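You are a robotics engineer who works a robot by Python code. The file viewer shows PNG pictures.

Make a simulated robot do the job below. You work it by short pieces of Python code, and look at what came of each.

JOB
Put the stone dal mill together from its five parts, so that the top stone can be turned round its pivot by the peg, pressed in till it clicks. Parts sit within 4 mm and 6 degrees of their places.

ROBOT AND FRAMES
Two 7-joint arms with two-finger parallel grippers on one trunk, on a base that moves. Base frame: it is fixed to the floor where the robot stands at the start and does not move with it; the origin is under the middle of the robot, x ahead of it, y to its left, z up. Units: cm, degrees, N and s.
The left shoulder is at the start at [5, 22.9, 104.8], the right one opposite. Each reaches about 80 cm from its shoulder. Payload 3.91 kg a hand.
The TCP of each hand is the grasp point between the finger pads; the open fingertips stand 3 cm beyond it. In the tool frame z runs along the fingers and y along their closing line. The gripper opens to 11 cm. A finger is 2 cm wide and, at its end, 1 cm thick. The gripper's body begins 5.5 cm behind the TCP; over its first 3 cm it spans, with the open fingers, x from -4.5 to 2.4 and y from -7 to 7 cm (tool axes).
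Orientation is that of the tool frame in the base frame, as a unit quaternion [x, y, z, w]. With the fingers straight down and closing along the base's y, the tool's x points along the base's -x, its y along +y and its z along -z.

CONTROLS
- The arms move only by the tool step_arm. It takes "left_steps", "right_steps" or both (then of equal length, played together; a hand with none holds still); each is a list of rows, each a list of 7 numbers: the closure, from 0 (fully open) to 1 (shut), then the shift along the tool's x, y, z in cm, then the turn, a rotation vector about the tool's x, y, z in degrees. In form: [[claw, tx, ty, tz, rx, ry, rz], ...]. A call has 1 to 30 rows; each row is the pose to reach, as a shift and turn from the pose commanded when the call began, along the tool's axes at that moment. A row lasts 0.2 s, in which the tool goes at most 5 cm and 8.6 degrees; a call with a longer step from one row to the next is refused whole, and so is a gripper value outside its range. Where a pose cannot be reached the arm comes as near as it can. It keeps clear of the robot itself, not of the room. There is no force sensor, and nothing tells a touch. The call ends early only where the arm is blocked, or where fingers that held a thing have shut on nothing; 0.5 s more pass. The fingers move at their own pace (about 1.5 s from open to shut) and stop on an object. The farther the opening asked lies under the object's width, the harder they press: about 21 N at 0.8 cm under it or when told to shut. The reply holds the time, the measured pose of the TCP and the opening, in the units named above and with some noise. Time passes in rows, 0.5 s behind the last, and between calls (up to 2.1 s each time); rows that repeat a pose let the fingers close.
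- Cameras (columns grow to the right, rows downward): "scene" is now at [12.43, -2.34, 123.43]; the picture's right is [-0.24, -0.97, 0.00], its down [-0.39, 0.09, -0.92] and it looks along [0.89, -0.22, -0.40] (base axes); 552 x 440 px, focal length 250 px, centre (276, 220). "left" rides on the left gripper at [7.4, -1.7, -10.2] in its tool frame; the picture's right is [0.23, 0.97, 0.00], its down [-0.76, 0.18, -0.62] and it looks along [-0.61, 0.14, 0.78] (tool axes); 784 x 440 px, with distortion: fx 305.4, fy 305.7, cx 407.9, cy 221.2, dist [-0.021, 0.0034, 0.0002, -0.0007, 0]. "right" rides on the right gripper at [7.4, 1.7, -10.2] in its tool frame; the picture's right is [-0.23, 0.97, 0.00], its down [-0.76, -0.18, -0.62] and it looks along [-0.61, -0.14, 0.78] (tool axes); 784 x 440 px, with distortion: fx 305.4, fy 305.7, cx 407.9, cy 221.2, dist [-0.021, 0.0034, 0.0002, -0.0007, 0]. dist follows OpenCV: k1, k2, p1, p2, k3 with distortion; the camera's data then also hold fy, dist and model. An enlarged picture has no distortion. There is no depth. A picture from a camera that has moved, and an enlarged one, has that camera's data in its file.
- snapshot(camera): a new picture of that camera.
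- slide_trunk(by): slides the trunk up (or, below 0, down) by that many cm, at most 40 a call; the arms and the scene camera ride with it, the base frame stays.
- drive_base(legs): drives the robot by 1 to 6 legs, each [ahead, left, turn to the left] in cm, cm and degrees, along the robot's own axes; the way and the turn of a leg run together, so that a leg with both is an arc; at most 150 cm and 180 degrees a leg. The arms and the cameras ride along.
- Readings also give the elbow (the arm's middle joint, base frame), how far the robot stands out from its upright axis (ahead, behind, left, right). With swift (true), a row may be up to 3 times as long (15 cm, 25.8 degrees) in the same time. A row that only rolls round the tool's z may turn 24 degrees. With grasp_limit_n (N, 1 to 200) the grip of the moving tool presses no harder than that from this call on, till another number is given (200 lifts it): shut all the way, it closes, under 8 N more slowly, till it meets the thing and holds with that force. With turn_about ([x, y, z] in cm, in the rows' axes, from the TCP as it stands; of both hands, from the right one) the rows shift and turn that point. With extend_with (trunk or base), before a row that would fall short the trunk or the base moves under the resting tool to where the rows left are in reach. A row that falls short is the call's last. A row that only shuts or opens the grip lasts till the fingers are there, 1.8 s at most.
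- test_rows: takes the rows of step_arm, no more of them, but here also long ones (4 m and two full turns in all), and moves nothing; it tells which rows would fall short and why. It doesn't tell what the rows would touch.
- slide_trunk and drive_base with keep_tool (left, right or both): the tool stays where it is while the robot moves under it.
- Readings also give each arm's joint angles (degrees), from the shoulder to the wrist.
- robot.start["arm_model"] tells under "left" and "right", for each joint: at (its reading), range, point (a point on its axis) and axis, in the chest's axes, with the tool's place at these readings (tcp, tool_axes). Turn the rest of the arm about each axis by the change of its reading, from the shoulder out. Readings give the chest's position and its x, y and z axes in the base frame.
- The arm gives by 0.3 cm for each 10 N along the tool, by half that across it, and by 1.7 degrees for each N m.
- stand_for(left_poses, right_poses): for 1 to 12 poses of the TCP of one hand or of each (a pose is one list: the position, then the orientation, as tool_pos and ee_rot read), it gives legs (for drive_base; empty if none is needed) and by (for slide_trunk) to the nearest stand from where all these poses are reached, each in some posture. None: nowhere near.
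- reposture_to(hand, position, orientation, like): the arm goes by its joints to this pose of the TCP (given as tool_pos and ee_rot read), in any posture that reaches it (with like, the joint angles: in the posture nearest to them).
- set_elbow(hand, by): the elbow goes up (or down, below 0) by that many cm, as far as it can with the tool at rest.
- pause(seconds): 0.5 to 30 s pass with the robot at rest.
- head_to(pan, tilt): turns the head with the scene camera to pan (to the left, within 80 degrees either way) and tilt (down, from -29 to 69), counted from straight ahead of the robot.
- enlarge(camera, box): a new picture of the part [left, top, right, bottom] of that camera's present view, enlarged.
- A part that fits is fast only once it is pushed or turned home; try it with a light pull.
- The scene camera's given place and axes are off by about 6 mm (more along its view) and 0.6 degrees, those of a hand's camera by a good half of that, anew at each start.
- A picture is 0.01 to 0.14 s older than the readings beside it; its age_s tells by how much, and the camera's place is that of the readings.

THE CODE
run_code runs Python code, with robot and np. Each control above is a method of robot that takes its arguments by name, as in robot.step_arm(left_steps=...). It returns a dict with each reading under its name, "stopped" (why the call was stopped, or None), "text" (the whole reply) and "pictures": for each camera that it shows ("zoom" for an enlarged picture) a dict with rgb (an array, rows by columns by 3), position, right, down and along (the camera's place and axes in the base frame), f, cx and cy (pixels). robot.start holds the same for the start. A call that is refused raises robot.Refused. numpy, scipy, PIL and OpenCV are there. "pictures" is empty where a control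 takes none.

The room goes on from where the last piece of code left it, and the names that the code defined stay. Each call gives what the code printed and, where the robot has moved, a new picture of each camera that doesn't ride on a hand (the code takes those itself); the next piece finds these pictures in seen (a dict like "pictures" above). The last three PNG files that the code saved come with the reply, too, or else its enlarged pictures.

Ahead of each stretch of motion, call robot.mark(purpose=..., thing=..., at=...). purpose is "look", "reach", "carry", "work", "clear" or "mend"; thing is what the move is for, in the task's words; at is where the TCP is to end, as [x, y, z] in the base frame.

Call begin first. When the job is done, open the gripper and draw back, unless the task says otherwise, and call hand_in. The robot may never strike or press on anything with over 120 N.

Request:
begin()

```text
The code runs in /workdir/runs/start0.
t: 0.0
left_tool_pos: [38.71, 15.51, 111.63]
left_ee_rot: [0.001, 1.0, 0.0, 0.0]
left_opening: 10.98
left_joint angles: [116.9, 37.0, -75.9, 98.0, -62.1, 115.2, -109.9]
left_elbow: [27.59, 40.08, 117.2]
right_tool_pos: [37.32, -18.56, 113.08]
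right_ee_rot: [0.0, 1.0, 0.001, -0.001]
right_opening: 11.01
right_joint angles: [123.5, 42.5, -81.0, 99.4, -57.8, 115.2, -113.7]
right_elbow: [25.22, -42.35, 118.64]
trunk travel left (down, up): [-26.8, 23.5]
robot x, y, heading: [-0.09, 0.28, -0.3]
stands out: [43.2, 29.5, 46.7, 48.9]
chest position: [-0.02, -0.01, 104.89]
chest axes: [[1.0, 0.0, 0.0], [0.0, 1.0, 0.0], [0.0, 0.0, 1.0]]
head pan, tilt: [-13.8, 23.4]
at 0 s; pictures: scene
```

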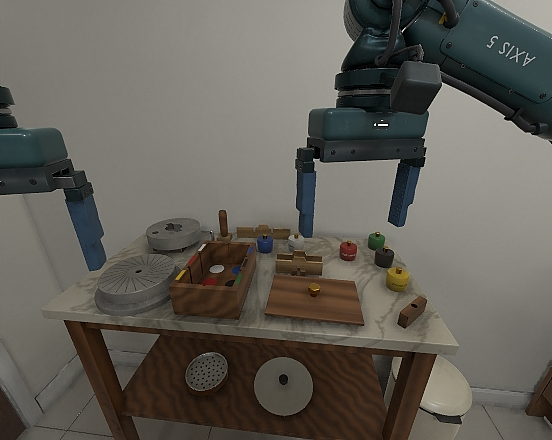

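```python
print(robot.start.keys())
print(robot.start['arm_model'])
r=robot.enlarge(camera='scene', box=[80,190,270,340])
r=robot.enlarge(camera='scene', box=[240,200,460,360])
r=robot.enlarge(camera='scene', box=[130,195,250,275])
print({k:v for k,v in r['pictures']['zoom'].items() if k!='rgb'}, r['pictures']['zoom']['rgb'].shape)
```

```text
dict_keys(['stopped', 'text', 't', 'left_tool_pos', 'left_ee_rot', 'left_opening', 'left_joint angles', 'left_elbow', 'right_tool_pos', 'right_ee_rot', 'right_opening', 'right_joint angles', 'right_elbow', 'trunk travel left (down, up)', 'robot x, y, heading', 'stands out', 'chest position', 'chest axes', 'head pan, tilt', 'pictures', 'arm_model'])
{'left': {'at': [116.86, 36.99, -75.92, 97.99, -62.09, 115.16, -109.87], 'range': [[-66.0, 170.0], [-23.0, 147.0], [-147.0, 147.0], [2.0, 144.0], [-164.0, 164.0], [-115.0, 115.0], [-172.0, 172.0]], 'point': [[5.0, 16.46, 0.0], [5.0, 22.9, 0.0], [11.63, 28.5, 3.36], [27.91, 40.0, 12.15], [32.39, 32.81, 17.09], [38.67, 15.46, 25.77], [38.67, 15.45, 20.27]], 'axis': [[0.0, -1.0, 0.0], [-0.4518, 0.0, 0.8921], [-0.7125, -0.6017, -0.3609], [0.5688, -0.1943, -0.7992], [-0.3078, 0.8508, -0.4259], [0.9402, 0.3406, 0.0008], [-0.0011, 0.0005, 1.0]], 'slides': [False, False, False, False, False, False, False], 'tcp': [38.69, 15.45, 6.77], 'tool_axes': [[-1.0, -0.0007, -0.0011], [-0.0007, 1.0, -0.0005], [0.0011, -0.0005, -1.0]]}, 'right': {'at': [123.48, 42.46, -80.97, 99.37, -57.76, 115.16, -113.67], 'range': [[-66.0, 170.0], [-23.0, 147.0], [-147.0, 147.0], [2.0, 144.0], [-164.0, 164.0], [-115.0, 115.0], [-172.0, 172.0]], 'point': [[5.0, -16.46, 0.0], [5.0, -22.9, 0.0], [10.72, -29.18, 3.79], [25.01, -42.37, 13.61], [29.87, -35.51, 18.67], [37.27, -18.6, 27.36], [37.28, -18.6, 21.86]], 'axis': [[0.0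, -1.0, 0.0], [0.5517, 0.0, -0.834], [0.6153, -0.6751, 0.407], [-0.6332, -0.1158, 0.7652], [0.3631, 0.8287, 0.4259], [-0.9159, 0.4013, -0.0001], [0.0004, 0.0007, -1.0]], 'slides': [False, False, False, False, False, False, False], 'tcp': [37.28, -18.59, 8.36], 'tool_axes': [[-1.0, -0.0001, -0.0004], [-0.0001, 1.0, 0.0007], [0.0004, 0.0007, -1.0]]}}
{'position': array([ 12.43,  -2.34, 123.43]), 'right': array([-0.2389, -0.9711,  0.    ]), 'down': array([-0.3851,  0.0947, -0.918 ]), 'along': array([ 0.8914, -0.2193, -0.3966]), 'f': 1152.1, 'cx': 671.6, 'cy': 151.0, 'age_s': 0.093} (440, 552, 3)
at 0 s; pictures: 002_zoom.png, 003_zoom.png, 004_zoom.png
```

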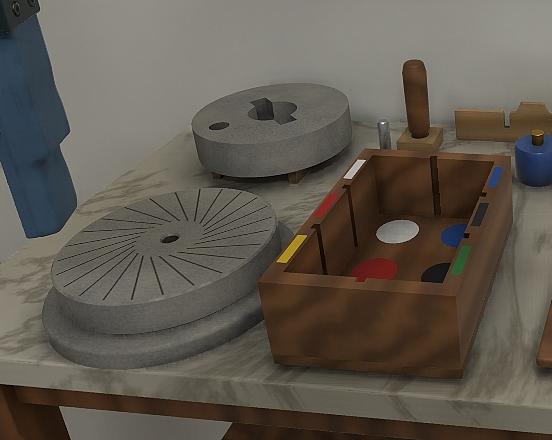

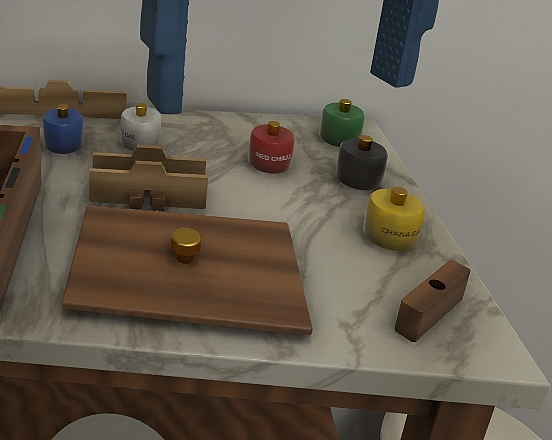

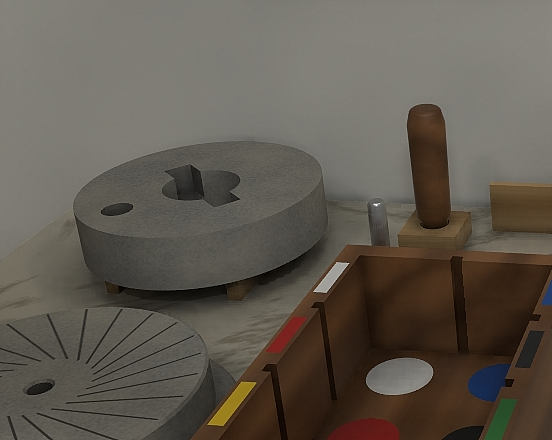

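```python
from PIL import Image
import cv2
from scipy.spatial.transform import Rotation as Rot
P={}
def snap(cam,name=None,save=True):
    r=robot.snapshot(camera=cam)
    p=r['pictures'][cam]
    if name:
        P[name]=p
        if save: Image.fromarray(p['rgb']).save(name+'.png')
    return p
def zoom(cam,box,name,save=True):
    r=robot.enlarge(camera=cam,box=box)
    p=r['pictures']['zoom']; P[name]=p
    if save: Image.fromarray(p['rgb']).save(name+'.png')
    return p
def meta(p): return {k:v for k,v in p.items() if k!='rgb'}
for c in ['left','right']:
    print(meta(snap(c,c+'0')))
print(meta(snap('scene','scene0',False)))
```

```text
{'position': array([ 31.36,  13.78, 121.77]), 'right': array([-2.280e-01,  9.737e-01, -1.000e-04]), 'down': array([0.7607, 0.1782, 0.6241]), 'along': array([ 0.6076,  0.1422, -0.7814]), 'f': 305.4, 'cx': 407.9, 'cy': 221.2, 'fy': 305.7, 'dist': array([-0.021 ,  0.0034,  0.0002, -0.0007,  0.    ]), 'model': 'radial', 'age_s': 0.09}
{'position': array([ 29.9 , -16.89, 123.38]), 'right': array([0.2268, 0.974 , 0.0012]), 'down': array([ 0.7617, -0.1782,  0.6229]), 'along': array([ 0.6069, -0.1404, -0.7823]), 'f': 305.4, 'cx': 407.9, 'cy': 221.2, 'fy': 305.7, 'dist': array([-0.021 ,  0.0034,  0.0002, -0.0007,  0.    ]), 'model': 'radial', 'age_s': 0.082}
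{'position': array([ 12.43,  -2.34, 123.43]), 'right': array([-0.2389, -0.9711,  0.    ]), 'down': array([-0.3851,  0.0947, -0.918 ]), 'along': array([ 0.8914, -0.2193, -0.3966]), 'f': 250.4, 'cx': 276.0, 'cy': 220.0, 'age_s': 0.093}
at 0 s; pictures: left0.png, right0.png
```

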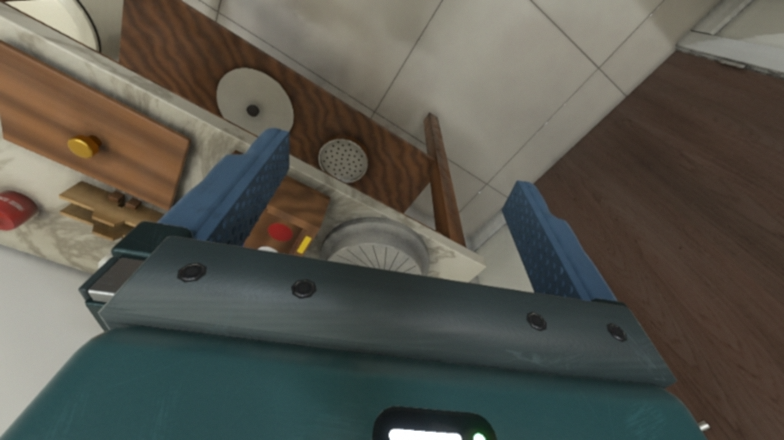

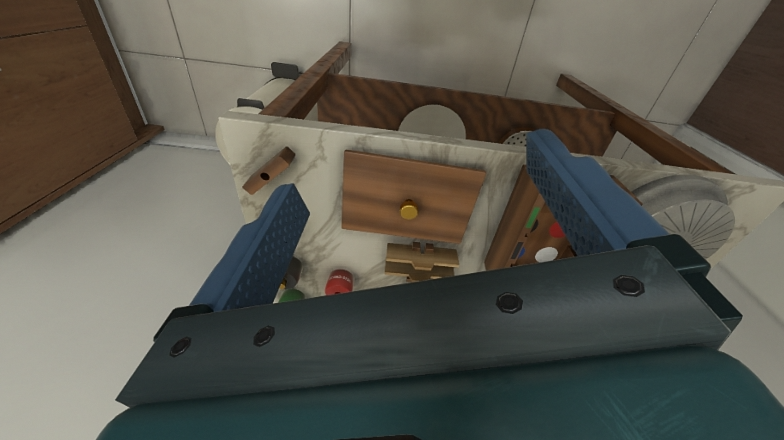

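```python
def ray(p,u,v):
    if 'dist' in p and p.get('dist') is not None:
        K=np.array([[p['f'],0,p['cx']],[0,p.get('fy',p['f']),p['cy']],[0,0,1.]])
        x,y=cv2.undistortPoints(np.array([[[u,v]]],float),K,np.array(p['dist'],float))[0,0]
    else:
        x=(u-p['cx'])/p['f']; y=(v-p['cy'])/p.get('fy',p['f'])
    d=np.array(p['along'])+x*np.array(p['right'])+y*np.array(p['down'])
    return np.array(p['position'],float), d/np.linalg.norm(d)
def onz(p,u,v,z):
    o,d=ray(p,u,v); return o+d*(z-o[2])/d[2]
def tri(*obs):
    A=np.zeros((3,3));b=np.zeros(3);R=[]
    for p,u,v in obs:
        o,d=ray(p,u,v);M=np.eye(3)-np.outer(d,d);A+=M;b+=M@o;R.append((o,M))
    x=np.linalg.solve(A,b)
    return x.round(2),[round(float(np.linalg.norm(M@(x-o))),2) for o,M in R]
def proj(p,X):
    X=np.atleast_2d(np.array(X,float))-p['position']
    z=X@p['along'];x=X@p['right']/z;y=X@p['down']/z
    if 'dist' in p and p.get('dist') is not None:
        k1,k2,p1,p2,k3=p['dist'];r2=x*x+y*y;s=1+k1*r2+k2*r2**2+k3*r2**3
        x,y=x*s+2*p1*x*y+p2*(r2+2*x*x),y*s+p1*(r2+2*y*y)+2*p2*x*y
    return np.stack([p['cx']+p['f']*x,p['cy']+p.get('fy',p['f'])*y],1)
np.set_printoptions(suppress=True,precision=3)
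zoom('scene',[88,240,188,320],'s_base')
zoom('scene',[135,200,235,280],'s_top')
zoom('scene',[370,280,470,360],'s_bar')
```

```text
at 0 s; pictures: s_base.png, s_top.png, s_bar.png
```

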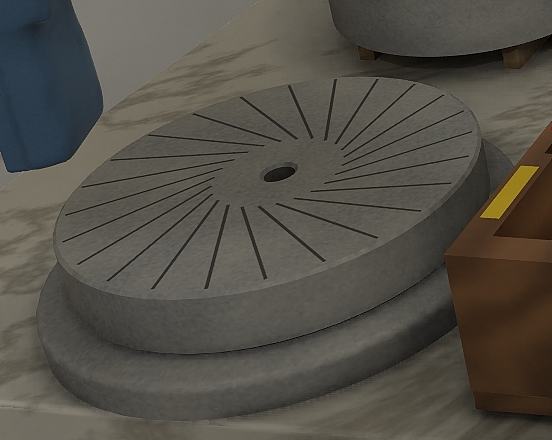

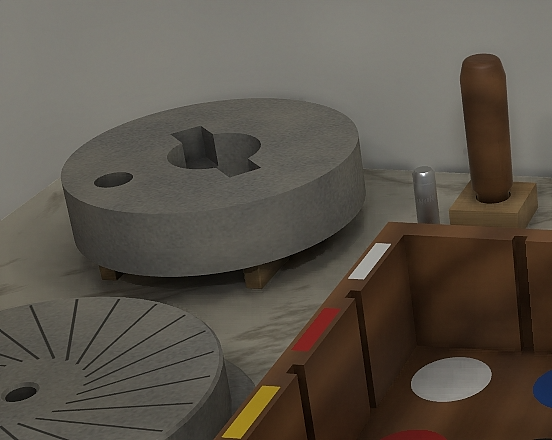

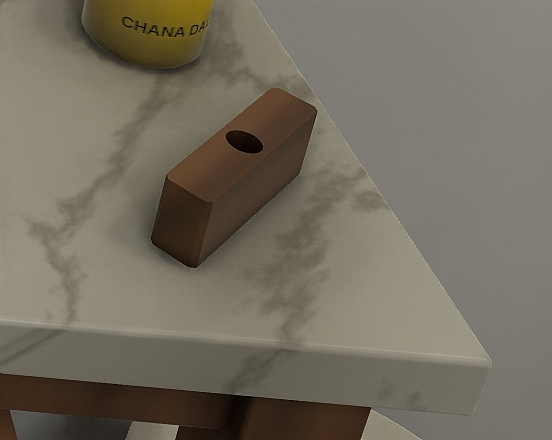

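```python
zoom('right',[200,110,360,200],'r_bar')
zoom('right',[620,160,784,260],'r_base')
zoom('left',[310,200,490,300],'l_base')
```

```text
at 0 s; pictures: r_bar.png, r_base.png, l_base.png
```

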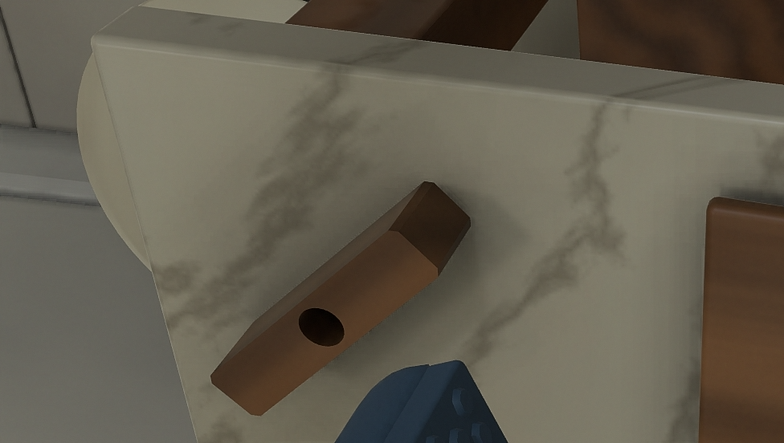

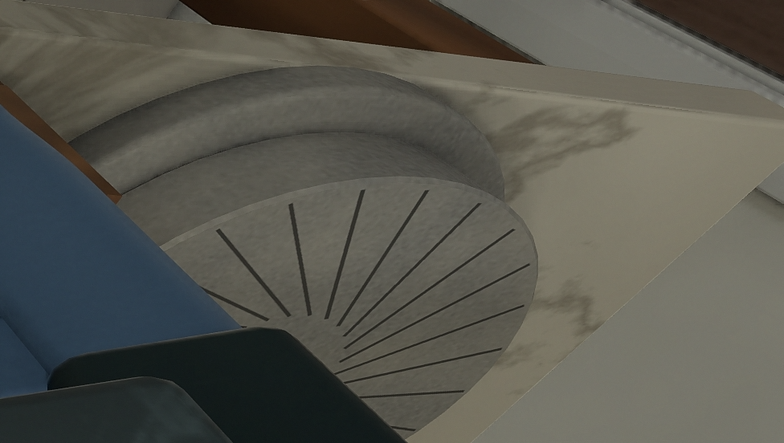

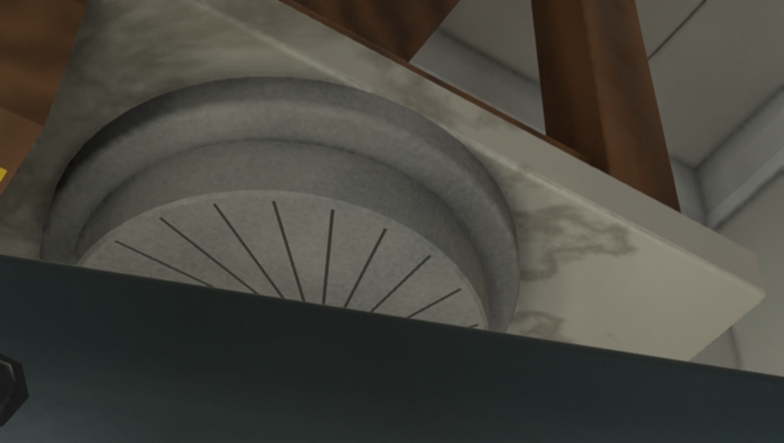

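```python
S=P['scene0'];L=P['left0'];R=P['right0']
print('bar hole',tri((P['s_bar'],244,142),(P['r_bar'],321,327)))
print('corner FR',tri((P['s_bar'],490,362),(P['r_bar'],93,43)))
print('corner FL',tri((S,41,309),(P['l_base'],765,294)))
print('knob',tri((S,314.3,286.5),(L,82,147),(R,409,211)))
print('knob',tri((L,82,147),(R,409,211)))
print('bar corners')
for a,b in [((167,175),(439,273)),((211,202),(393,231)),((317,108),(211,379)),((275,87),(258,415)),((194,267),(429,182)),((151,241),(470,222))]:
    print(tri((P['s_bar'],*a),(P['r_bar'],*b)))
```

```text
bar hole (array([ 47.6 , -42.9 ,  83.56]), [0.05, 0.05])
corner FR (array([ 38.9 , -46.88,  80.06]), [0.0, 0.0])
corner FL (array([67.55, 37.52, 83.37]), [0.85, 0.85])
knob (array([ 56.96, -22.87,  85.8 ]), [0.36, 0.2, 0.2])
knob (array([ 56.93, -22.98,  86.  ]), [0.06, 0.06])
bar corners
(array([ 46.64, -38.44,  83.72]), [0.02, 0.02])
(array([ 45.09, -39.18,  83.64]), [0.01, 0.01])
(array([ 48.41, -47.12,  83.75]), [0.03, 0.03])
(array([ 50.01, -46.47,  83.67]), [0.02, 0.02])
(array([ 45.08, -39.17,  80.31]), [0.02, 0.02])
(array([ 46.7 , -38.56,  80.18]), [0.03, 0.03])
at 0 s; pictures: none, as the robot has not moved
```

```python
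ZT=80.2
for n,(u,v) in dict(FL=(41,309),FR=(459,346),BR=(391,239),BL=(146,233)).items(): print(n,onz(S,u,v,ZT))
print(onz(P['l_base'],765,294,ZT))
def fitcirc(pts):
    pts=np.array(pts)[:,:2];A=np.c_[2*pts,np.ones(len(pts))];b=(pts**2).sum(1)
    s=np.linalg.lstsq(A,b,rcond=None)[0];c=s[:2];r=np.sqrt(s[2]+c@c)
    return c,r,np.abs(np.linalg.norm(pts-c,axis=1)-r).max()
pb=[(54,240),(70,193),(130,143),(220,99),(350,76),(440,91),(480,140),(450,195),(350,258),(260,288),(150,299),(80,281)]
pr=[(165,248),(250,205),(330,182),(420,176),(500,198),(537,260),(515,335),(450,408)]
pl=[(80,262),(150,212),(260,190),(370,205),(440,245),(485,315)]
for z in [84,85,86,87]:
    print(z,fitcirc([onz(P['s_base'],u,v,z) for u,v in pb]),onz(P['s_base'],279,172,z))
    print('  r',fitcirc([onz(P['r_base'],u,v,z) for u,v in pr]))
    print('  l',fitcirc([onz(P['l_base'],u,v,z) for u,v in pl]))
pt=[(62,177),(85,143),(160,110),(260,98),(330,108),(359,137),(340,167),(270,198),(170,213),(90,204)]
for z in [85,86,87,88]:
    print(z,fitcirc([onz(P['s_top'],u,v,z) for u,v in pt]),onz(P['s_top'],113,180,z),onz(P['s_top'],214,150,z))
print('feet',onz(P['s_top'],260,289,ZT),onz(P['s_top'],108,280,ZT))
print('peg stand',onz(P['s_top'],493,197,ZT+3))
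```

```text
FL [70.96 41.06 80.2 ]
FR [ 38.766 -46.719  80.2  ]
BR [ 82.196 -63.358  80.2  ]
BL [109.294  25.858  80.2  ]
[71.393 38.995 80.2  ]
84 (array([75.993, 20.178]), np.float64(9.211929851085081), np.float64(0.16494447941779455)) [76.086 20.126 84.   ]
  r (array([76.078, 21.017]), np.float64(9.390573685356964), np.float64(0.11645724158447202))
  l (array([75.451, 17.575]), np.float64(9.089051654529168), np.float64(0.10436098256865023))
85 (array([74.381, 19.607]), np.float64(8.978302413827054), np.float64(0.16076125650539375)) [74.472 19.556 85.   ]
  r (array([74.906, 20.054]), np.float64(9.152113205788954), np.float64(0.1134999728787669))
  l (array([74.284, 17.475]), np.float64(8.848409566774349), np.float64(0.10159791710451849))
86 (array([72.769, 19.036]), np.float64(8.744674976568017), np.float64(0.1565780335941529)) [72.857 18.986 86.   ]
  r (array([73.733, 19.091]), np.float64(8.913652726221649), np.float64(0.11054270417383272))
  l (array([73.116, 17.374]), np.float64(8.60776747901751), np.float64(0.09883485164100492))
87 (array([71.157, 18.465]), np.float64(8.511047539310345), np.float64(0.15239481068128669)) [71.243 18.417 87.   ]
  r (array([72.56 , 18.129]), np.float64(8.67519224665411), np.float64(0.10758543546852373))
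  l (array([71.949, 17.274]), np.float64(8.367125391262501), np.float64(0.09607178617725687))
85 (array([101.128,  13.93 ]), np.float64(9.082885350319215), np.float64(0.2298699505919366)) [97.995 19.618 85.   ] [101.208  14.003  85.   ]
86 (array([98.82 , 13.507]), np.float64(8.846536525174018), np.float64(0.22388842702810763)) [95.768 19.047 86.   ] [98.898 13.578 86.   ]
87 (array([96.512, 13.083]), np.float64(8.610187700029648), np.float64(0.2179069034633816)) [93.542 18.475 87.   ] [96.587 13.152 87.   ]
88 (array([94.204, 12.66 ]), np.float64(8.373838874884653), np.float64(0.21192537989907834)) [91.315 17.904 88.   ] [94.277 12.727 88.   ]
feet [90.439 10.827 80.2  ] [93.805 20.014 80.2  ]
peg stand [93.517 -3.531 83.2  ]
at 0 s; pictures: none, as the robot has not moved
```

```python
robot.mark(purpose='look',thing='room between the base and the table',at=[38.7,15.5,111.6])
r=robot.head_to(pan=-10,tilt=58)
print(r['text'])
P['scene1']=r['pictures']['scene'] if 'scene' in r['pictures'] else snap('scene')
print(meta(P['scene1']))
```

```text
t: 1.4
left_tool_pos: [38.71, 15.51, 111.63]
left_ee_rot: [0.001, 1.0, 0.0, 0.0]
left_opening: 10.98
left_joint angles: [116.9, 37.0, -75.9, 98.0, -62.1, 115.2, -109.9]
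left_elbow: [27.59, 40.08, 117.2]
right_tool_pos: [37.32, -18.56, 113.08]
right_ee_rot: [0.0, 1.0, 0.001, -0.001]
right_opening: 11.01
right_joint angles: [123.5, 42.5, -81.0, 99.4, -57.8, 115.2, -113.7]
right_elbow: [25.22, -42.35, 118.64]
trunk travel left (down, up): [-26.8, 23.5]
robot x, y, heading: [-0.09, 0.28, -0.3]
stands out: [43.2, 29.5, 46.7, 48.9]
chest position: [-0.02, -0.01, 104.89]
chest axes: [[1.0, 0.0, 0.0], [0.0, 1.0, 0.0], [0.0, 0.0, 1.0]]
head pan, tilt: [-9.9, 57.9]
{'position': array([ 10.03,  -1.24, 118.14]), 'right': array([-0.172, -0.985,  0.   ]), 'down': array([-0.835,  0.146, -0.531]), 'along': array([ 0.523, -0.091, -0.847]), 'f': 250.4, 'cx': 276.0, 'cy': 220.0, 'age_s': 0.09}
at 1 s; pictures: scene
```

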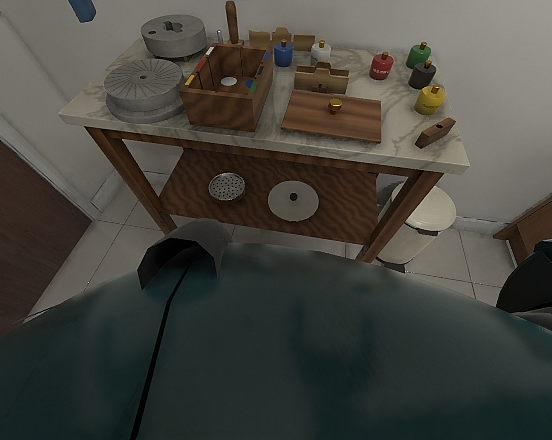

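```python
th=np.radians(-20.5); nA=np.array([np.cos(th),np.sin(th),0]); nB=np.array([-np.sin(th),np.cos(th),0])
def ab(X): X=np.array(X,float); return np.array([X[:2]@nA[:2],X[:2]@nB[:2]]+([X[2]] if len(X)>2 else []))
def xy(a,b,z=0): return nA*a+nB*b+np.array([0,0,z])
S1=P['scene1']
print('door',[ab(onz(L,u,v,0)) for u,v in [(680,47),(540,178)]],[ab(onz(S1,u,v,0)) for u,v in [(93,221),(28,315)]])
print('backwall',[ab(onz(S1,u,v,0)) for u,v in [(460,228),(490,233),(125,183)]])
print('legs',[ab(onz(R,u,v,0)) for u,v in [(343,41),(563,73)]],ab(onz(L,430,112,0)))
x,_=tri((L,253,110),(S1,293,197));print('shelf knob',ab(x))
x,_=tri((L,343,160),(S1,227,186));print('colander',ab(x))
def qdown(yaw):  # fingers down, tool -x along yaw
    return (Rot.from_euler('z',yaw,degrees=True)*Rot.from_quat([0,1,0,0])).as_quat()
print(robot.stand_for(left_poses=[[97.5,13.2,86]+list(qdown(-20)),[73.3,18.5,90]+list(qdown(-20))]))
print(robot.stand_for(right_poses=[[93.5,-3.5,90]+list(qdown(-20)),[73.3,18.5,90]+list(qdown(-20))]))
zoom('scene',[135,0,255,80],'s1_top')
```

```text
door [array([-14.244, 114.487,   0.   ]), array([ 50.555, 114.337,   0.   ])] [array([ 63.329, 115.781,  -0.   ]), array([ 12.568, 116.37 ,  -0.   ])]
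backwall [array([ 96.053, -83.722,   0.   ]), array([ 95.735, -99.003,   0.   ]), array([ 91.973, 112.003,   0.   ])]
legs [array([ 53.634, -25.731,   0.   ]), array([53.364, 56.12 ,  0.   ])] [54.363 54.325  0.   ]
shelf knob [66.937  6.173 44.59 ]
colander [66.271 31.055 46.04 ]
{'stopped': None, 'text': 'legs: [[30.0, 22.5, 0.0], [0.0, 0.0, -60.0]]\nby: 0.0', 'legs': [[30.0, 22.5, 0.0], [0.0, 0.0, -60.0]], 'by': 0.0, 'pictures': {}}
{'stopped': None, 'text': 'legs: [[30.0, 15.0, 0.0], [0.0, 0.0, 30.0]]\nby: 0.0', 'legs': [[30.0, 15.0, 0.0], [0.0, 0.0, 30.0]], 'by': 0.0, 'pictures': {}}
at 1 s; pictures: scene, s1_top.png
```

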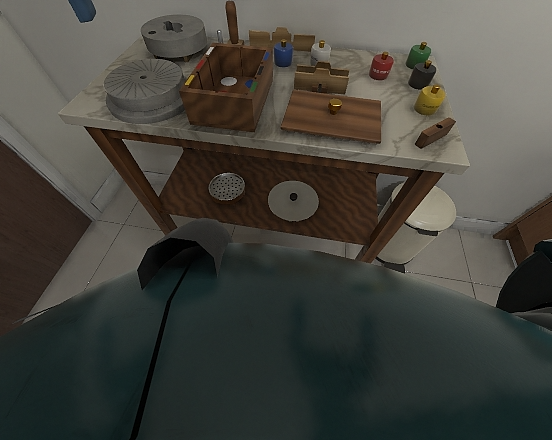

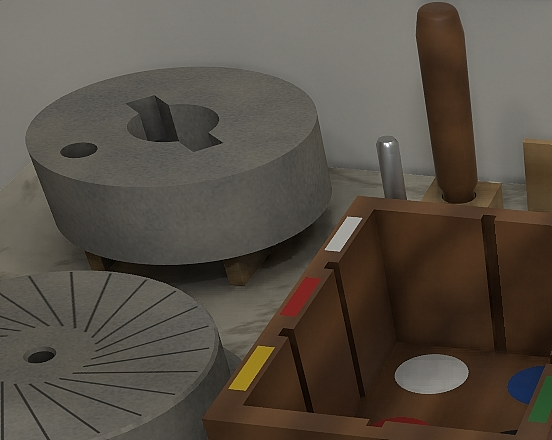

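```python
r=robot.head_to(pan=0,tilt=40)
P['scene2']=r['pictures']['scene'] if 'scene' in r['pictures'] else snap('scene')
print(meta(P['scene2']))
```

```text
{'position': array([ 11.88,  -0.01, 120.69]), 'right': array([-0.001, -1.   ,  0.   ]), 'down': array([-0.642,  0.001, -0.766]), 'along': array([ 0.766, -0.001, -0.642]), 'f': 250.4, 'cx': 276.0, 'cy': 220.0, 'age_s': 0.098}
at 3 s; pictures: scene
```

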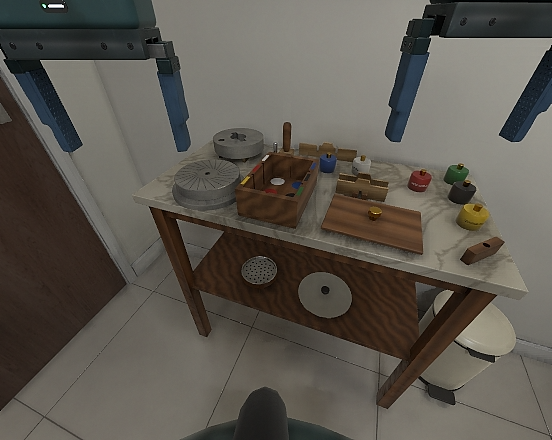

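```python
zoom('scene',[205,110,305,190],'s2_top')
zoom('scene',[160,145,260,225],'s2_base')
zoom('scene',[435,215,535,295],'s2_bar',False)
from scipy.optimize import least_squares
AM=robot.start['arm_model']
def fk(hand,q,pts=False):
    m=AM[hand];Rm=np.eye(3);t=np.zeros(3);pp=[]
    for i in range(7):
        ax=np.array(m['axis'][i]);ax/=np.linalg.norm(ax);p=np.array(m['point'][i])
        pp.append(Rm@p+t)
        Ri=Rot.from_rotvec(ax*np.radians(q[i]-m['at'][i])).as_matrix()
        t=Rm@(p-Ri@p)+t;Rm=Rm@Ri
    T=Rm@np.array(m['tool_axes']).T
    x=Rm@np.array(m['tcp'])+t
    return (x,T,pp) if pts else (x,T)
def ik(hand,X,Rt,chest,yaw,q0=None,w=0.002):
    Rc=Rot.from_euler('z',yaw,degrees=True).as_matrix()
    Xc=Rc.T@(np.array(X)-chest);Tc=Rc.T@Rt
    rg=np.array(AM[hand]['range']);mid=rg.mean(1);half=(rg[:,1]-rg[:,0])/2
    q0=np.clip(AM[hand]['at'] if q0 is None else q0,rg[:,0]+.5,rg[:,1]-.5)
    def f(q):
        x,T=fk(hand,q)
        return np.r_[x-Xc,Rot.from_matrix(T@Tc.T).as_rotvec()*30,0.05*((q-mid)/half)**4]
    s=least_squares(f,q0,bounds=(rg[:,0],rg[:,1]),max_nfev=60)
    return s.x.round(0),round(float(np.linalg.norm(s.fun[:6])),2),round(float((half-np.abs(s.x-mid)).min()),0)
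def Rd(yaw,pitch=0,roll=0):
    # fingers down; tool -x along yaw; pitch>0 leans fingertips forward (along yaw)
    return (Rot.from_euler('z',yaw,degrees=True)*Rot.from_euler('y',-pitch,degrees=True)*Rot.from_euler('x',roll,degrees=True)*Rot.from_quat([0,1,0,0])).as_matrix()
Z=P['s_top']
for nm,(u,v) in dict(A=(172,133),B=(204,126),C=(228,177),D=(261,168),peg=(113,180)).items(): print(nm,ab(onz(Z,u,v,87)))
print(ab(onz(Z,214,150,87)))
```

```text
A [88.    50.084 87.   ]
B [89.286 48.589 87.   ]
C [82.332 43.443 87.   ]
D [83.743 42.046 87.   ]
peg [81.148 50.064 87.   ]
[85.865 46.145 87.   ]
at 3 s; pictures: s2_top.png, s2_base.png
```

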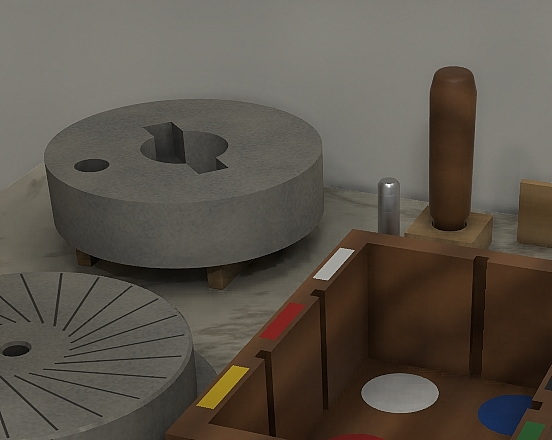

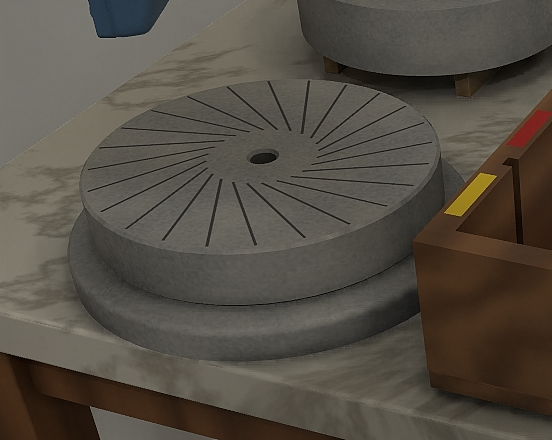

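```python
poses=[('left','pivot',(87,34,86),-15),('left','pivot up',(87,34,98),-15),('left','pivot place',(62,43,90),-15),('left','stone',(83,51,85.5),30),('left','stone up',(83,51,97),30),('left','stone pl',(59,48,89),30),('left','stone pl up',(59,48,98),30),
('left','peg',(88,29,91),-15),('left','peg up',(88,29,100),-15),('left','peg pl',(57,47,98),-15),('left','peg pl up',(57,47,104),-15),('right','bar',(59.6,-23.4,83.5),-47),('right','bar up',(59.6,-23.4,98),-47),('right','bar pl',(62,43,92),50),('right','pivot',(87,34,86),20),('right','peg',(88,29,91),20)]
for (a,b,hd,h) in [(22,25,0,105),(25,25,0,105),(25,28,-10,105),(25,25,0,112)]:
    print(a,b,hd,h)
    for hand,nm,X,yaw in poses:
        print('  ',hand,nm,*ik(hand,np.array(X,float),Rd(yaw),np.array([a,b,h]),hd))
```

```text
22 25 0 105
   left pivot [  90.   -4.  -90.   19.  -90.   89. -172.] 0.66 0.0
   left pivot up [ 101.   -4.  -86.   18.  -90.  100. -172.] 1.62 0.0
   left pivot place [ 107.   48. -102.  116.  -80.   85. -128.] 0.0 28.0
   left stone [  94.   30. -100.   54.  -83.   86. -126.] 0.0 29.0
   left stone up [ 108.   26. -106.   49.  -73.   94. -129.] 0.0 21.0
   left stone pl [ 106.   60. -102.  124.  -83.   87.  -87.] 0.0 20.0
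   left stone pl up [ 124.   58. -105.  120.  -68.   93.  -90.] 0.0 22.0
   left peg [  95.  -12.  -88.   11.  -90.   92. -172.] 2.5 0.0
   left peg up [ 103.  -12.  -85.   11.  -90.   99. -172.] 3.63 0.0
   left peg pl [ 123.   58. -103.  124.  -67.   93. -131.] 0.0 20.0
   left peg pl up [ 131.   55. -102.  118.  -59.   99. -133.] 0.0 16.0
   right bar [  69.   88.  -73.  102.  -92.   86. -119.] 0.0 29.0
   right bar up [ 119.   84.  -99.   98.  -84.  109. -119.] 0.0 6.0
   right bar pl [ 103.  -18.  -94.   63.  -76.   89. -149.] 0.0 5.0
   right pivot [  90.  -23.  -90.   10.  -91.   84. -167.] 5.78 0.0
   right peg [  95.  -20.  -88.    8.  -91.   89. -172.] 4.84 0.0
25 25 0 105
   left pivot [  92.    6.  -96.   40.  -84.   88. -161.] 0.0 11.0
   left pivot up [ 104.    1.  -99.   31.  -76.   98. -166.] 0.0 6.0
   left pivot place [ 108.   51. -102.  123.  -80.   85. -124.] 0.0 21.0
   left stone [  95.   36. -100.   67.  -83.   85. -120.] 0.0 30.0
   left stone up [ 109.   33. -105.   63.  -74.   94. -122.] 0.0 21.0
   left stone pl [ 106.   63. -102.  131.  -83.   88.  -84.] 0.0 13.0
   left stone pl up [ 125.   61. -104.  126.  -67.   94.  -86.] 0.0 18.0
   left peg [  95.  -13.  -88.   10.  -90.   95. -172.] 0.07 0.0
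   left peg up [ 103.  -13.  -85.    9.  -90.  102. -172.] 1.25 0.0
   left peg pl [ 124.   61. -101.  130.  -66.   94. -127.] 0.0 14.0
   left peg pl up [ 133.   58. -101.  123.  -57.   99. -129.] 0.0 16.0
   right bar [  56.   94.  -62.  108.  -90.   83. -118.] 0.0 32.0
   right bar up [  99.   89.  -77.  104.  -84.  112. -118.] 0.0 3.0
   right bar pl [ 104.  -17.  -94.   70.  -75.   87. -144.] 0.0 6.0
   right pivot [  90.  -23.  -90.   12.  -90.   86. -165.] 3.59 0.0
   right peg [  95.  -21.  -86.    8.  -92.   92. -171.] 2.54 1.0
25 28 -10 105
   left pivot [  94.   22.  -99.   58.  -83.   86. -149.] 0.0 23.0
   left pivot up [ 108.   18. -103.   52.  -72.   95. -153.] 0.0 19.0
   left pivot place [ 109.   60. -102.  131.  -80.   87. -115.] 0.0 13.0
   left stone [  96.   51. -100.   81.  -85.   85. -111.] 0.0 30.0
   left stone up [ 114.   48. -108.   77.  -74.   94. -113.] 0.0 21.0
   left stone pl [105.  73. -99. 139. -83.  90. -75.] 0.0 5.0
   left stone pl up [ 127.   70. -102.  133.  -66.   98.  -76.] 0.0 11.0
   left peg [  98.   10.  -99.   44.  -79.   91. -152.] 0.0 20.0
   left peg up [ 107.    5. -102.   33.  -72.   99. -158.] 0.0 14.0
   left peg pl [ 126.   69. -100.  137.  -64.   97. -117.] 0.0 7.0
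   left peg pl up [ 136.   66.  -99.  130.  -54.  103. -118.] 0.0 12.0
   right bar [  88.   77.  -92.   96.  -91.   86. -124.] 0.0 29.0
   right bar up [ 122.   73. -108.   92.  -80.  102. -125.] 0.0 13.0
   right bar pl [ 102.  -23.  -90.   68.  -78.   90. -149.] 0.11 0.0
   right pivot [  90.  -23.  -90.   24.  -91.   84. -163.] 6.21 0.0
   right peg [  95.  -23.  -90.   16.  -87.   89. -171.] 5.02 0.0
25 25 0 112
   left pivot [  85.    5.  -95.   37.  -89.   82. -162.] 0.0 10.0
   left pivot up [  97.    5.  -97.   39.  -80.   92. -162.] 0.0 10.0
   left pivot place [  95.   51. -101.  123.  -92.   82. -123.] 0.0 21.0
   left stone [  83.   35.  -93.   65.  -92.   82. -120.] 0.0 33.0
   left stone up [ 101.   35. -103.   66.  -79.   88. -120.] 0.0 27.0
   left stone pl [ 90.  63. -98. 130. -96.  84. -83.] 0.0 14.0
   left stone pl up [ 111.   63. -102.  130.  -79.   89.  -84.] 0.0 14.0
   left peg [  88.  -11.  -91.   14.  -90.   88. -170.] 0.0 2.0
   left peg up [  97.  -13.  -87.   10.  -90.   96. -172.] 0.24 0.0
   left peg pl [ 111.   63. -101.  134.  -78.   89. -125.] 0.0 10.0
   left peg pl up [ 122.   61. -101.  131.  -67.   93. -127.] 0.0 13.0
   right bar [  34.   91.  -52.  105.  -94.   72. -118.] 0.0 39.0
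   right bar up [  59.   94.  -51.  107.  -86.   97. -118.] 0.0 18.0
   right bar pl [  93.  -17.  -95.   71.  -85.   85. -142.] 0.0 6.0
   right pivot [  83.  -23.  -90.   12.  -95.   80. -165.] 3.91 0.0
   right peg [  87.  -21.  -82.    8.  -99.   86. -171.] 2.4 1.0
at 3 s; pictures: none, as the robot has not moved
```

```python
S2=P['scene2']
print('legs',[ab(onz(S2,u,v,0)) for u,v in [(199,333),(207,337),(376,403),(387,409)]])
goal=xy(22,40)[:2]; cur=np.array([-0.09,0.28]); h0=np.radians(-0.3); dth=np.radians(-20.5)-h0
d=goal-cur; c,s=np.cos(h0),np.sin(h0); d=np.array([c*d[0]+s*d[1],-s*d[0]+c*d[1]])
V=np.array([[np.sin(dth),-(1-np.cos(dth))],[1-np.cos(dth),np.sin(dth)]])/dth
leg=np.linalg.solve(V,d); print(leg)
robot.mark(purpose='reach',thing='the parts of the dal mill',at=[63.0,-0.7,113.1])
r=robot.drive_base(legs=[[float(leg[0]),float(leg[1]),float(np.degrees(dth))]])
print(r['text']); last=r
```

```text
legs [array([52.533, 59.662,  0.   ]), array([52.212, 54.939,  0.   ]), array([ 53.047, -23.003,   0.   ]), array([ 52.507, -27.195,   0.   ])]
[28.963 35.446]
t: 6.4
left_tool_pos: [76.48, 31.3, 111.56]
left_ee_rot: [0.175, 0.985, 0.0, 0.001]
left_opening: 10.98
left_joint angles: [116.9, 37.0, -75.9, 98.0, -62.1, 115.2, -109.9]
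left_elbow: [74.61, 58.32, 117.04]
right_tool_pos: [63.34, -0.06, 113.12]
right_ee_rot: [0.175, 0.985, 0.0, -0.001]
right_opening: 11.01
right_joint angles: [123.5, 42.4, -81.0, 99.4, -57.8, 115.2, -113.7]
right_elbow: [43.62, -18.33, 118.38]
trunk travel left (down, up): [-26.8, 23.5]
robot x, y, heading: [35.03, 30.2, -20.3]
stands out: [43.2, 29.5, 46.7, 48.9]
chest position: [34.75, 30.13, 104.74]
chest axes: [[0.939, -0.3438, 0.0001], [0.3438, 0.939, 0.0003], [-0.0002, -0.0002, 1.0]]
head pan, tilt: [-0.1, 40.0]
at 6 s; pictures: scene
```

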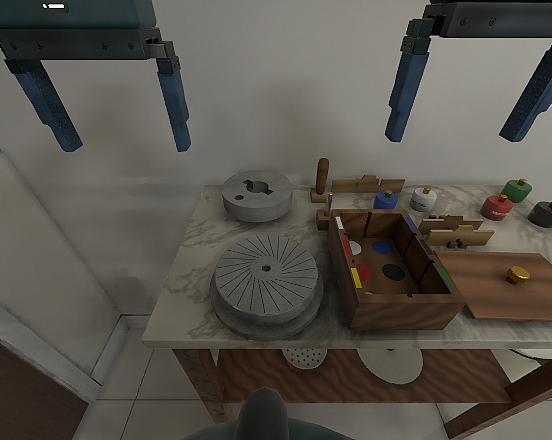

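```python
P['scene3']=seen['scene']
zoom('scene',[205,155,310,239],'s3_top')
zoom('scene',[270,150,375,234],'s3_peg')
zoom('scene',[195,228,340,344],'s3_base')
print(meta(P['scene3']))
```

```text
{'position': array([ 45.88,  26.06, 120.69]), 'right': array([-0.345, -0.939, -0.   ]), 'down': array([-0.603,  0.222, -0.766]), 'along': array([ 0.72 , -0.264, -0.642]), 'f': 250.4, 'cx': 276.0, 'cy': 220.0, 'age_s': 0.093}
at 6 s; pictures: s3_top.png, s3_peg.png, s3_base.png
```

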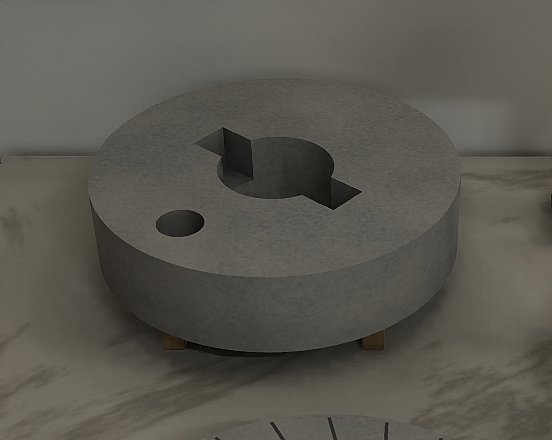

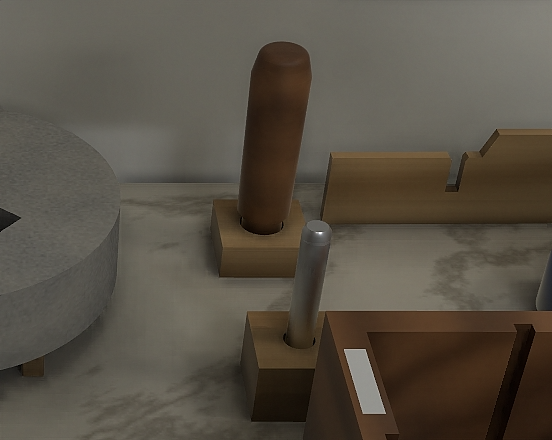

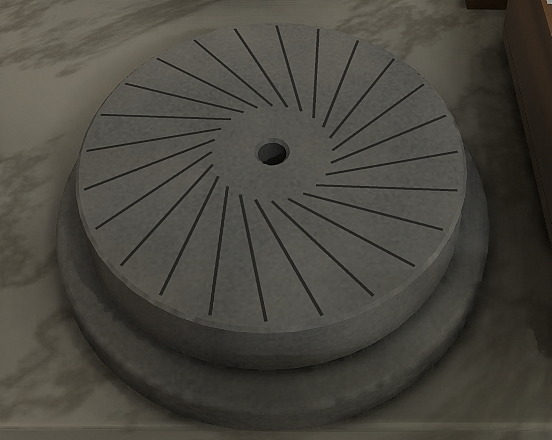

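```python
for c in ['left','right']:
    print(meta(snap(c,c+'3')))
```

```text
{'position': array([ 68.86,  32.34, 121.79]), 'right': array([ 0.121,  0.993, -0.001]), 'down': array([ 0.776, -0.095,  0.623]), 'along': array([ 0.618, -0.076, -0.782]), 'f': 305.4, 'cx': 407.9, 'cy': 221.2, 'fy': 305.7, 'dist': array([-0.021,  0.003,  0.   , -0.001,  0.   ]), 'model': 'radial', 'age_s': 0.091}
{'position': array([ 56.96,   4.05, 123.31]), 'right': array([0.547, 0.837, 0.002]), 'down': array([ 0.653, -0.428,  0.625]), 'along': array([ 0.524, -0.34 , -0.781]), 'f': 305.4, 'cx': 407.9, 'cy': 221.2, 'fy': 305.7, 'dist': array([-0.021,  0.003,  0.   , -0.001,  0.   ]), 'model': 'radial', 'age_s': 0.083}
at 6 s; pictures: left3.png, right3.png
```

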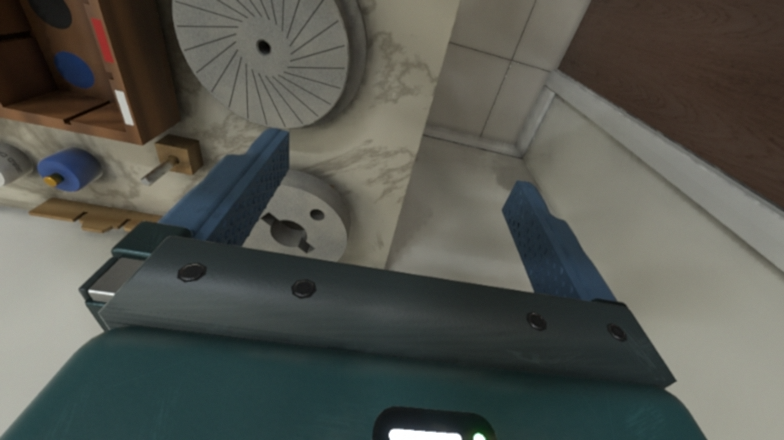

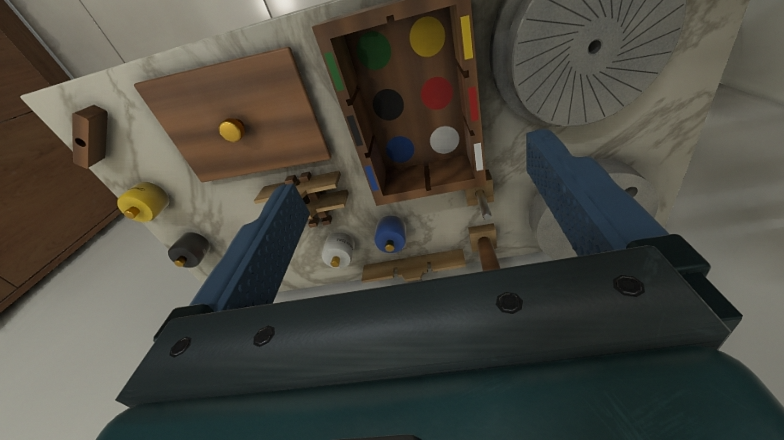

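```python
zoom('left',[100,110,240,189],'l3_piv')
zoom('left',[200,165,380,266],'l3_top')
zoom('left',[195,10,335,89],'l3_base')
```

```text
at 6 s; pictures: l3_piv.png, l3_top.png, l3_base.png
```

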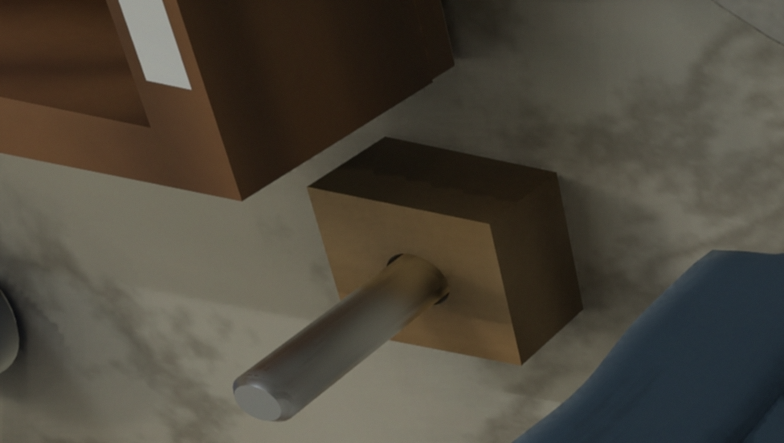

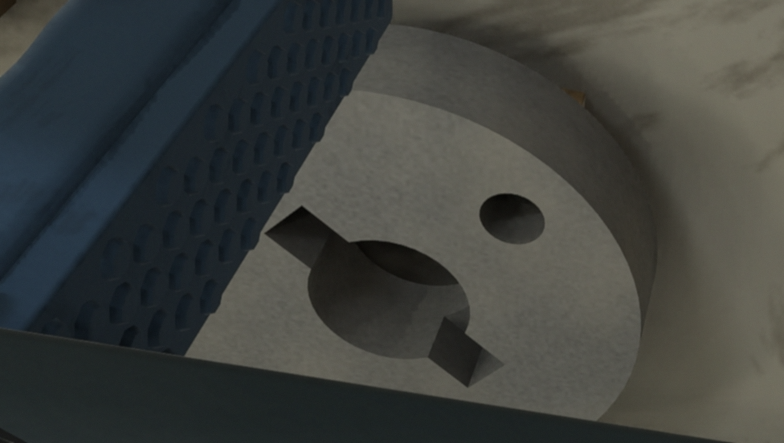

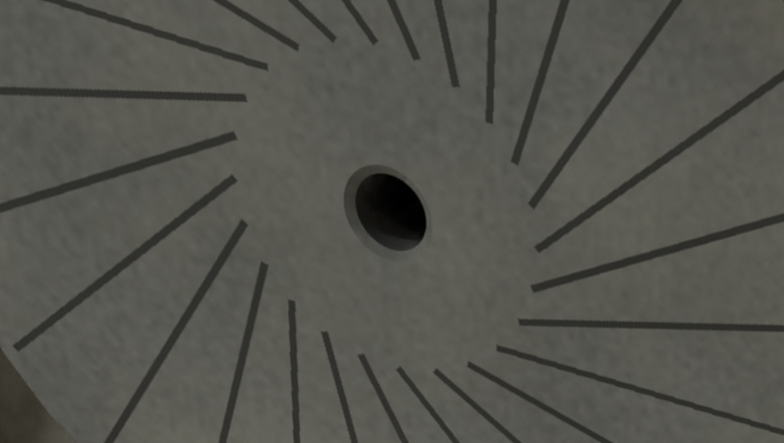

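```python
zoom('right',[400,175,570,271],'r3_piv')
zoom('right',[525,10,665,89],'r3_base')
zoom('right',[10,90,170,180],'r3_bar')
```

```text
at 6 s; pictures: r3_piv.png, r3_base.png, r3_bar.png
```

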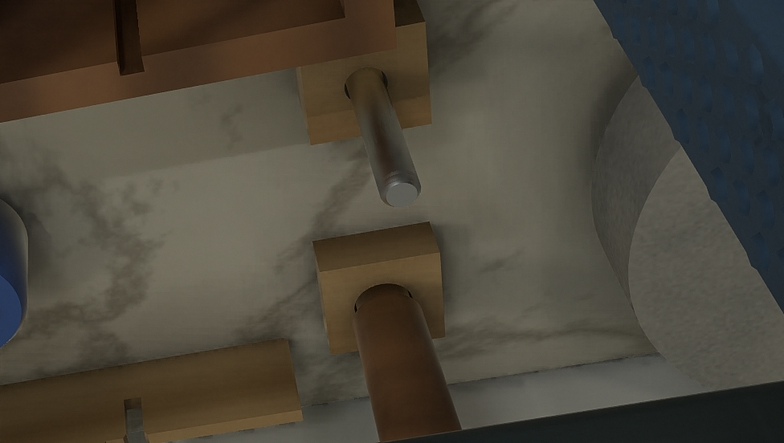

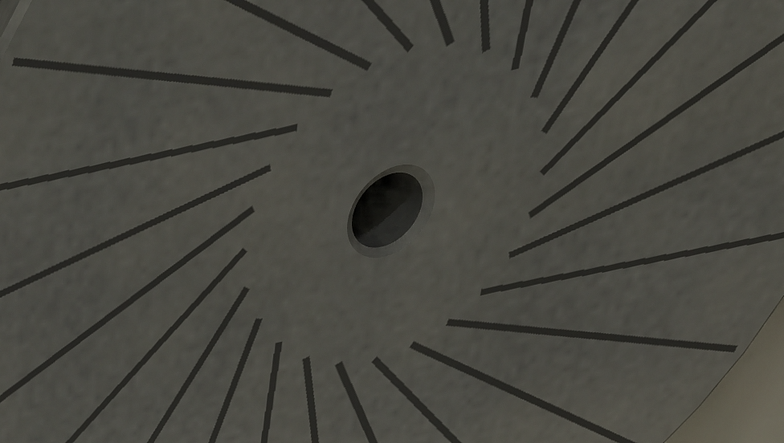

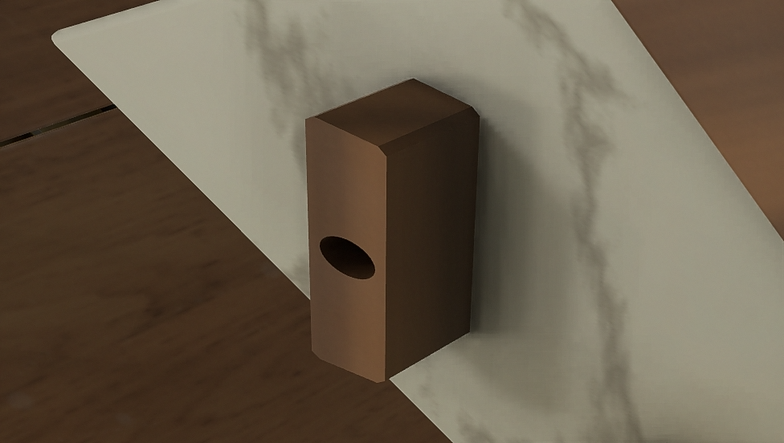

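```python
OBS={
'socket':[('s_base',279,172),('s2_base',263,156.5),('s3_base',272,152),('l3_base',387.5,212.5),('r3_base',391,211)],
'pivtop':[('s3_peg',316,227),('l3_piv',258,403),('r3_piv',401,194),('s2_top',389,180.5),('s_top',422.5,169)],
'peghole':[('s3_top',180,223),('l3_top',512,218.5),('s2_top',92,165.5),('s_top',113,180)],
'slotA':[('s3_top',195,142),('l3_top',504,365),('s2_top',145,127),('s_top',171,133)],
'slotB':[('s3_top',223,127),('l3_top',468,387),('s2_top',174,121.5),('s_top',203,126)],
'slotC':[('s3_top',334,210),('l3_top',302,206),('s2_top',197,174),('s_top',228,177)],
'slotD':[('s3_top',363,191),('l3_top',264,233),('s2_top',229,166.5),('s_top',261,168)],
'pstNL':[('s3_peg',259,368),('l3_piv',489,223)],
'pstFL':[('s3_peg',247,311),('l3_piv',521,365),('r3_piv',431,124)],
'pstNLb':[('s3_peg',252,421),('l3_piv',557,173)],
'boxFL':[('s3_peg',325,311),('l3_piv',241,200),('r3_piv',395,49),('s2_top',353,229),('s_top',391,222)],
'gstNL':[('s3_peg',223,248),('r3_piv',440,252)],
'gstNLb':[('s3_peg',219,277),('r3_piv',430,222)],
'barhole':[('s_bar',244,142),('r_bar',321,327),('r3_bar',347,257.5)],
'knob':[('left0',82,147),('right0',409,211),('right3',229.5,130.5)],
'pegtop':[('s3_peg',284,54),('s2_top',453,73),('s_top',481,60)],
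}
def camof(n): return {'s':'scene','l':'left','r':'right'}[n[0]]
CAL={c:np.zeros(6) for c in ['scene','left','right']}
def corr(n,cal=None):
    p=dict(P[n]);c=(cal or CAL)[camof(n)]
    M=np.stack([p['right'],p['down'],p['along']],1)
    p['position']=p['position']+M@c[:3]
    M2=M@Rot.from_rotvec(np.radians(c[3:])).as_matrix()
    p['right'],p['down'],p['along']=M2.T
    return p
PT={}
def bundle(show=True):
    names=list(OBS);cams=list(CAL)
    x0=np.concatenate([CAL[c] for c in cams]+[tri(*[(corr(n),u,v) for n,u,v in OBS[k]])[0] for k in names])
    sig=np.array([.5,.5,.8,.6,.6,.6]+[.3,.3,.45,.35,.35,.35]*2)
    def f(x):
        cal={c:x[6*i:6*i+6] for i,c in enumerate(cams)};res=[x[:18]/sig];cache={}
        for j,k in enumerate(names):
            X=x[18+3*j:21+3*j]
            for n,u,v in OBS[k]:
                if n not in cache: cache[n]=corr(n,cal)
                o,d=ray(cache[n],u,v);e=(X-o)-d*((X-o)@d)
                res.append(e/(0.03+0.001*np.linalg.norm(X-o)))
        return np.concatenate(res)
    s=least_squares(f,x0,loss='soft_l1',f_scale=2)
    for i,c in enumerate(cams): CAL[c]=s.x[6*i:6*i+6]; print(c,CAL[c])
    for j,k in enumerate(names):
        PT[k]=s.x[18+3*j:21+3*j]
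        if show:
            e=[]
            for n,u,v in OBS[k]:
                o,d=ray(corr(n),u,v);e.append(round(float(np.linalg.norm(np.cross(PT[k]-o,d))),2))
            print(k,PT[k].round(2),ab(PT[k]).round(2),e)
bundle()
```

```text
scene [0.354 0.227 0.717 0.667 0.464 0.238]
left [ 0.133  0.074 -0.14  -0.124 -0.021  0.069]
right [-0.015 -0.022  0.256  0.062 -0.34   0.084]
socket [72.41 17.33 87.09] [61.75 41.59 87.09] [0.02, 0.01, 0.01, 0.01, 0.01]
pivtop [83.74 -0.96 90.92] [78.78 28.43 90.92] [0.06, 0.03, 0.02, 0.04, 0.02]
peghole [92.98 16.73 88.14] [81.23 48.23 88.14] [0.02, 0.02, 0.02, 0.06]
slotA [99.31 14.41 88.15] [87.97 48.28 88.15] [0.02, 0.01, 0.06, 0.05]
slotB [100.34  12.72  88.04] [89.53 47.05 88.04] [0.06, 0.04, 0.09, 0.02]
slotC [91.6  10.24 88.18] [82.21 41.67 88.18] [0.05, 0.04, 0.07, 0.05]
slotD [92.57  8.5  88.16] [83.73 40.38 88.16] [0.02, 0.01, 0.05, 0.06]
pstNL [82.54  1.64 85.2 ] [76.74 30.44 85.2 ] [0.0, 0.0]
pstFL [86.29  0.21 85.19] [80.75 30.41 85.19] [0.01, 0.01, 0.01]
pstNLb [82.62  1.56 82.13] [76.84 30.39 82.13] [0.01, 0.01]
boxFL [79.69  0.87 89.98] [74.34 28.73 89.98] [0.05, 0.04, 0.02, 0.03, 0.07]
gstNL [92.65 -1.95 84.03] [87.46 30.62 84.03] [0.04, 0.03]
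gstNLb [92.68 -1.93 82.27] [87.49 30.65 82.27] [0.03, 0.02]
barhole [ 46.8  -42.15  85.04] [ 58.6  -23.09  85.04] [0.04, 0.02, 0.02]
knob [ 57.1  -23.31  85.73] [61.65 -1.83 85.73] [0.05, 0.04, 0.04]
pegtop [93.97 -4.82 93.18] [89.71 28.4  93.18] [0.03, 0.03, 0.03]
at 6 s; pictures: none, as the robot has not moved
```

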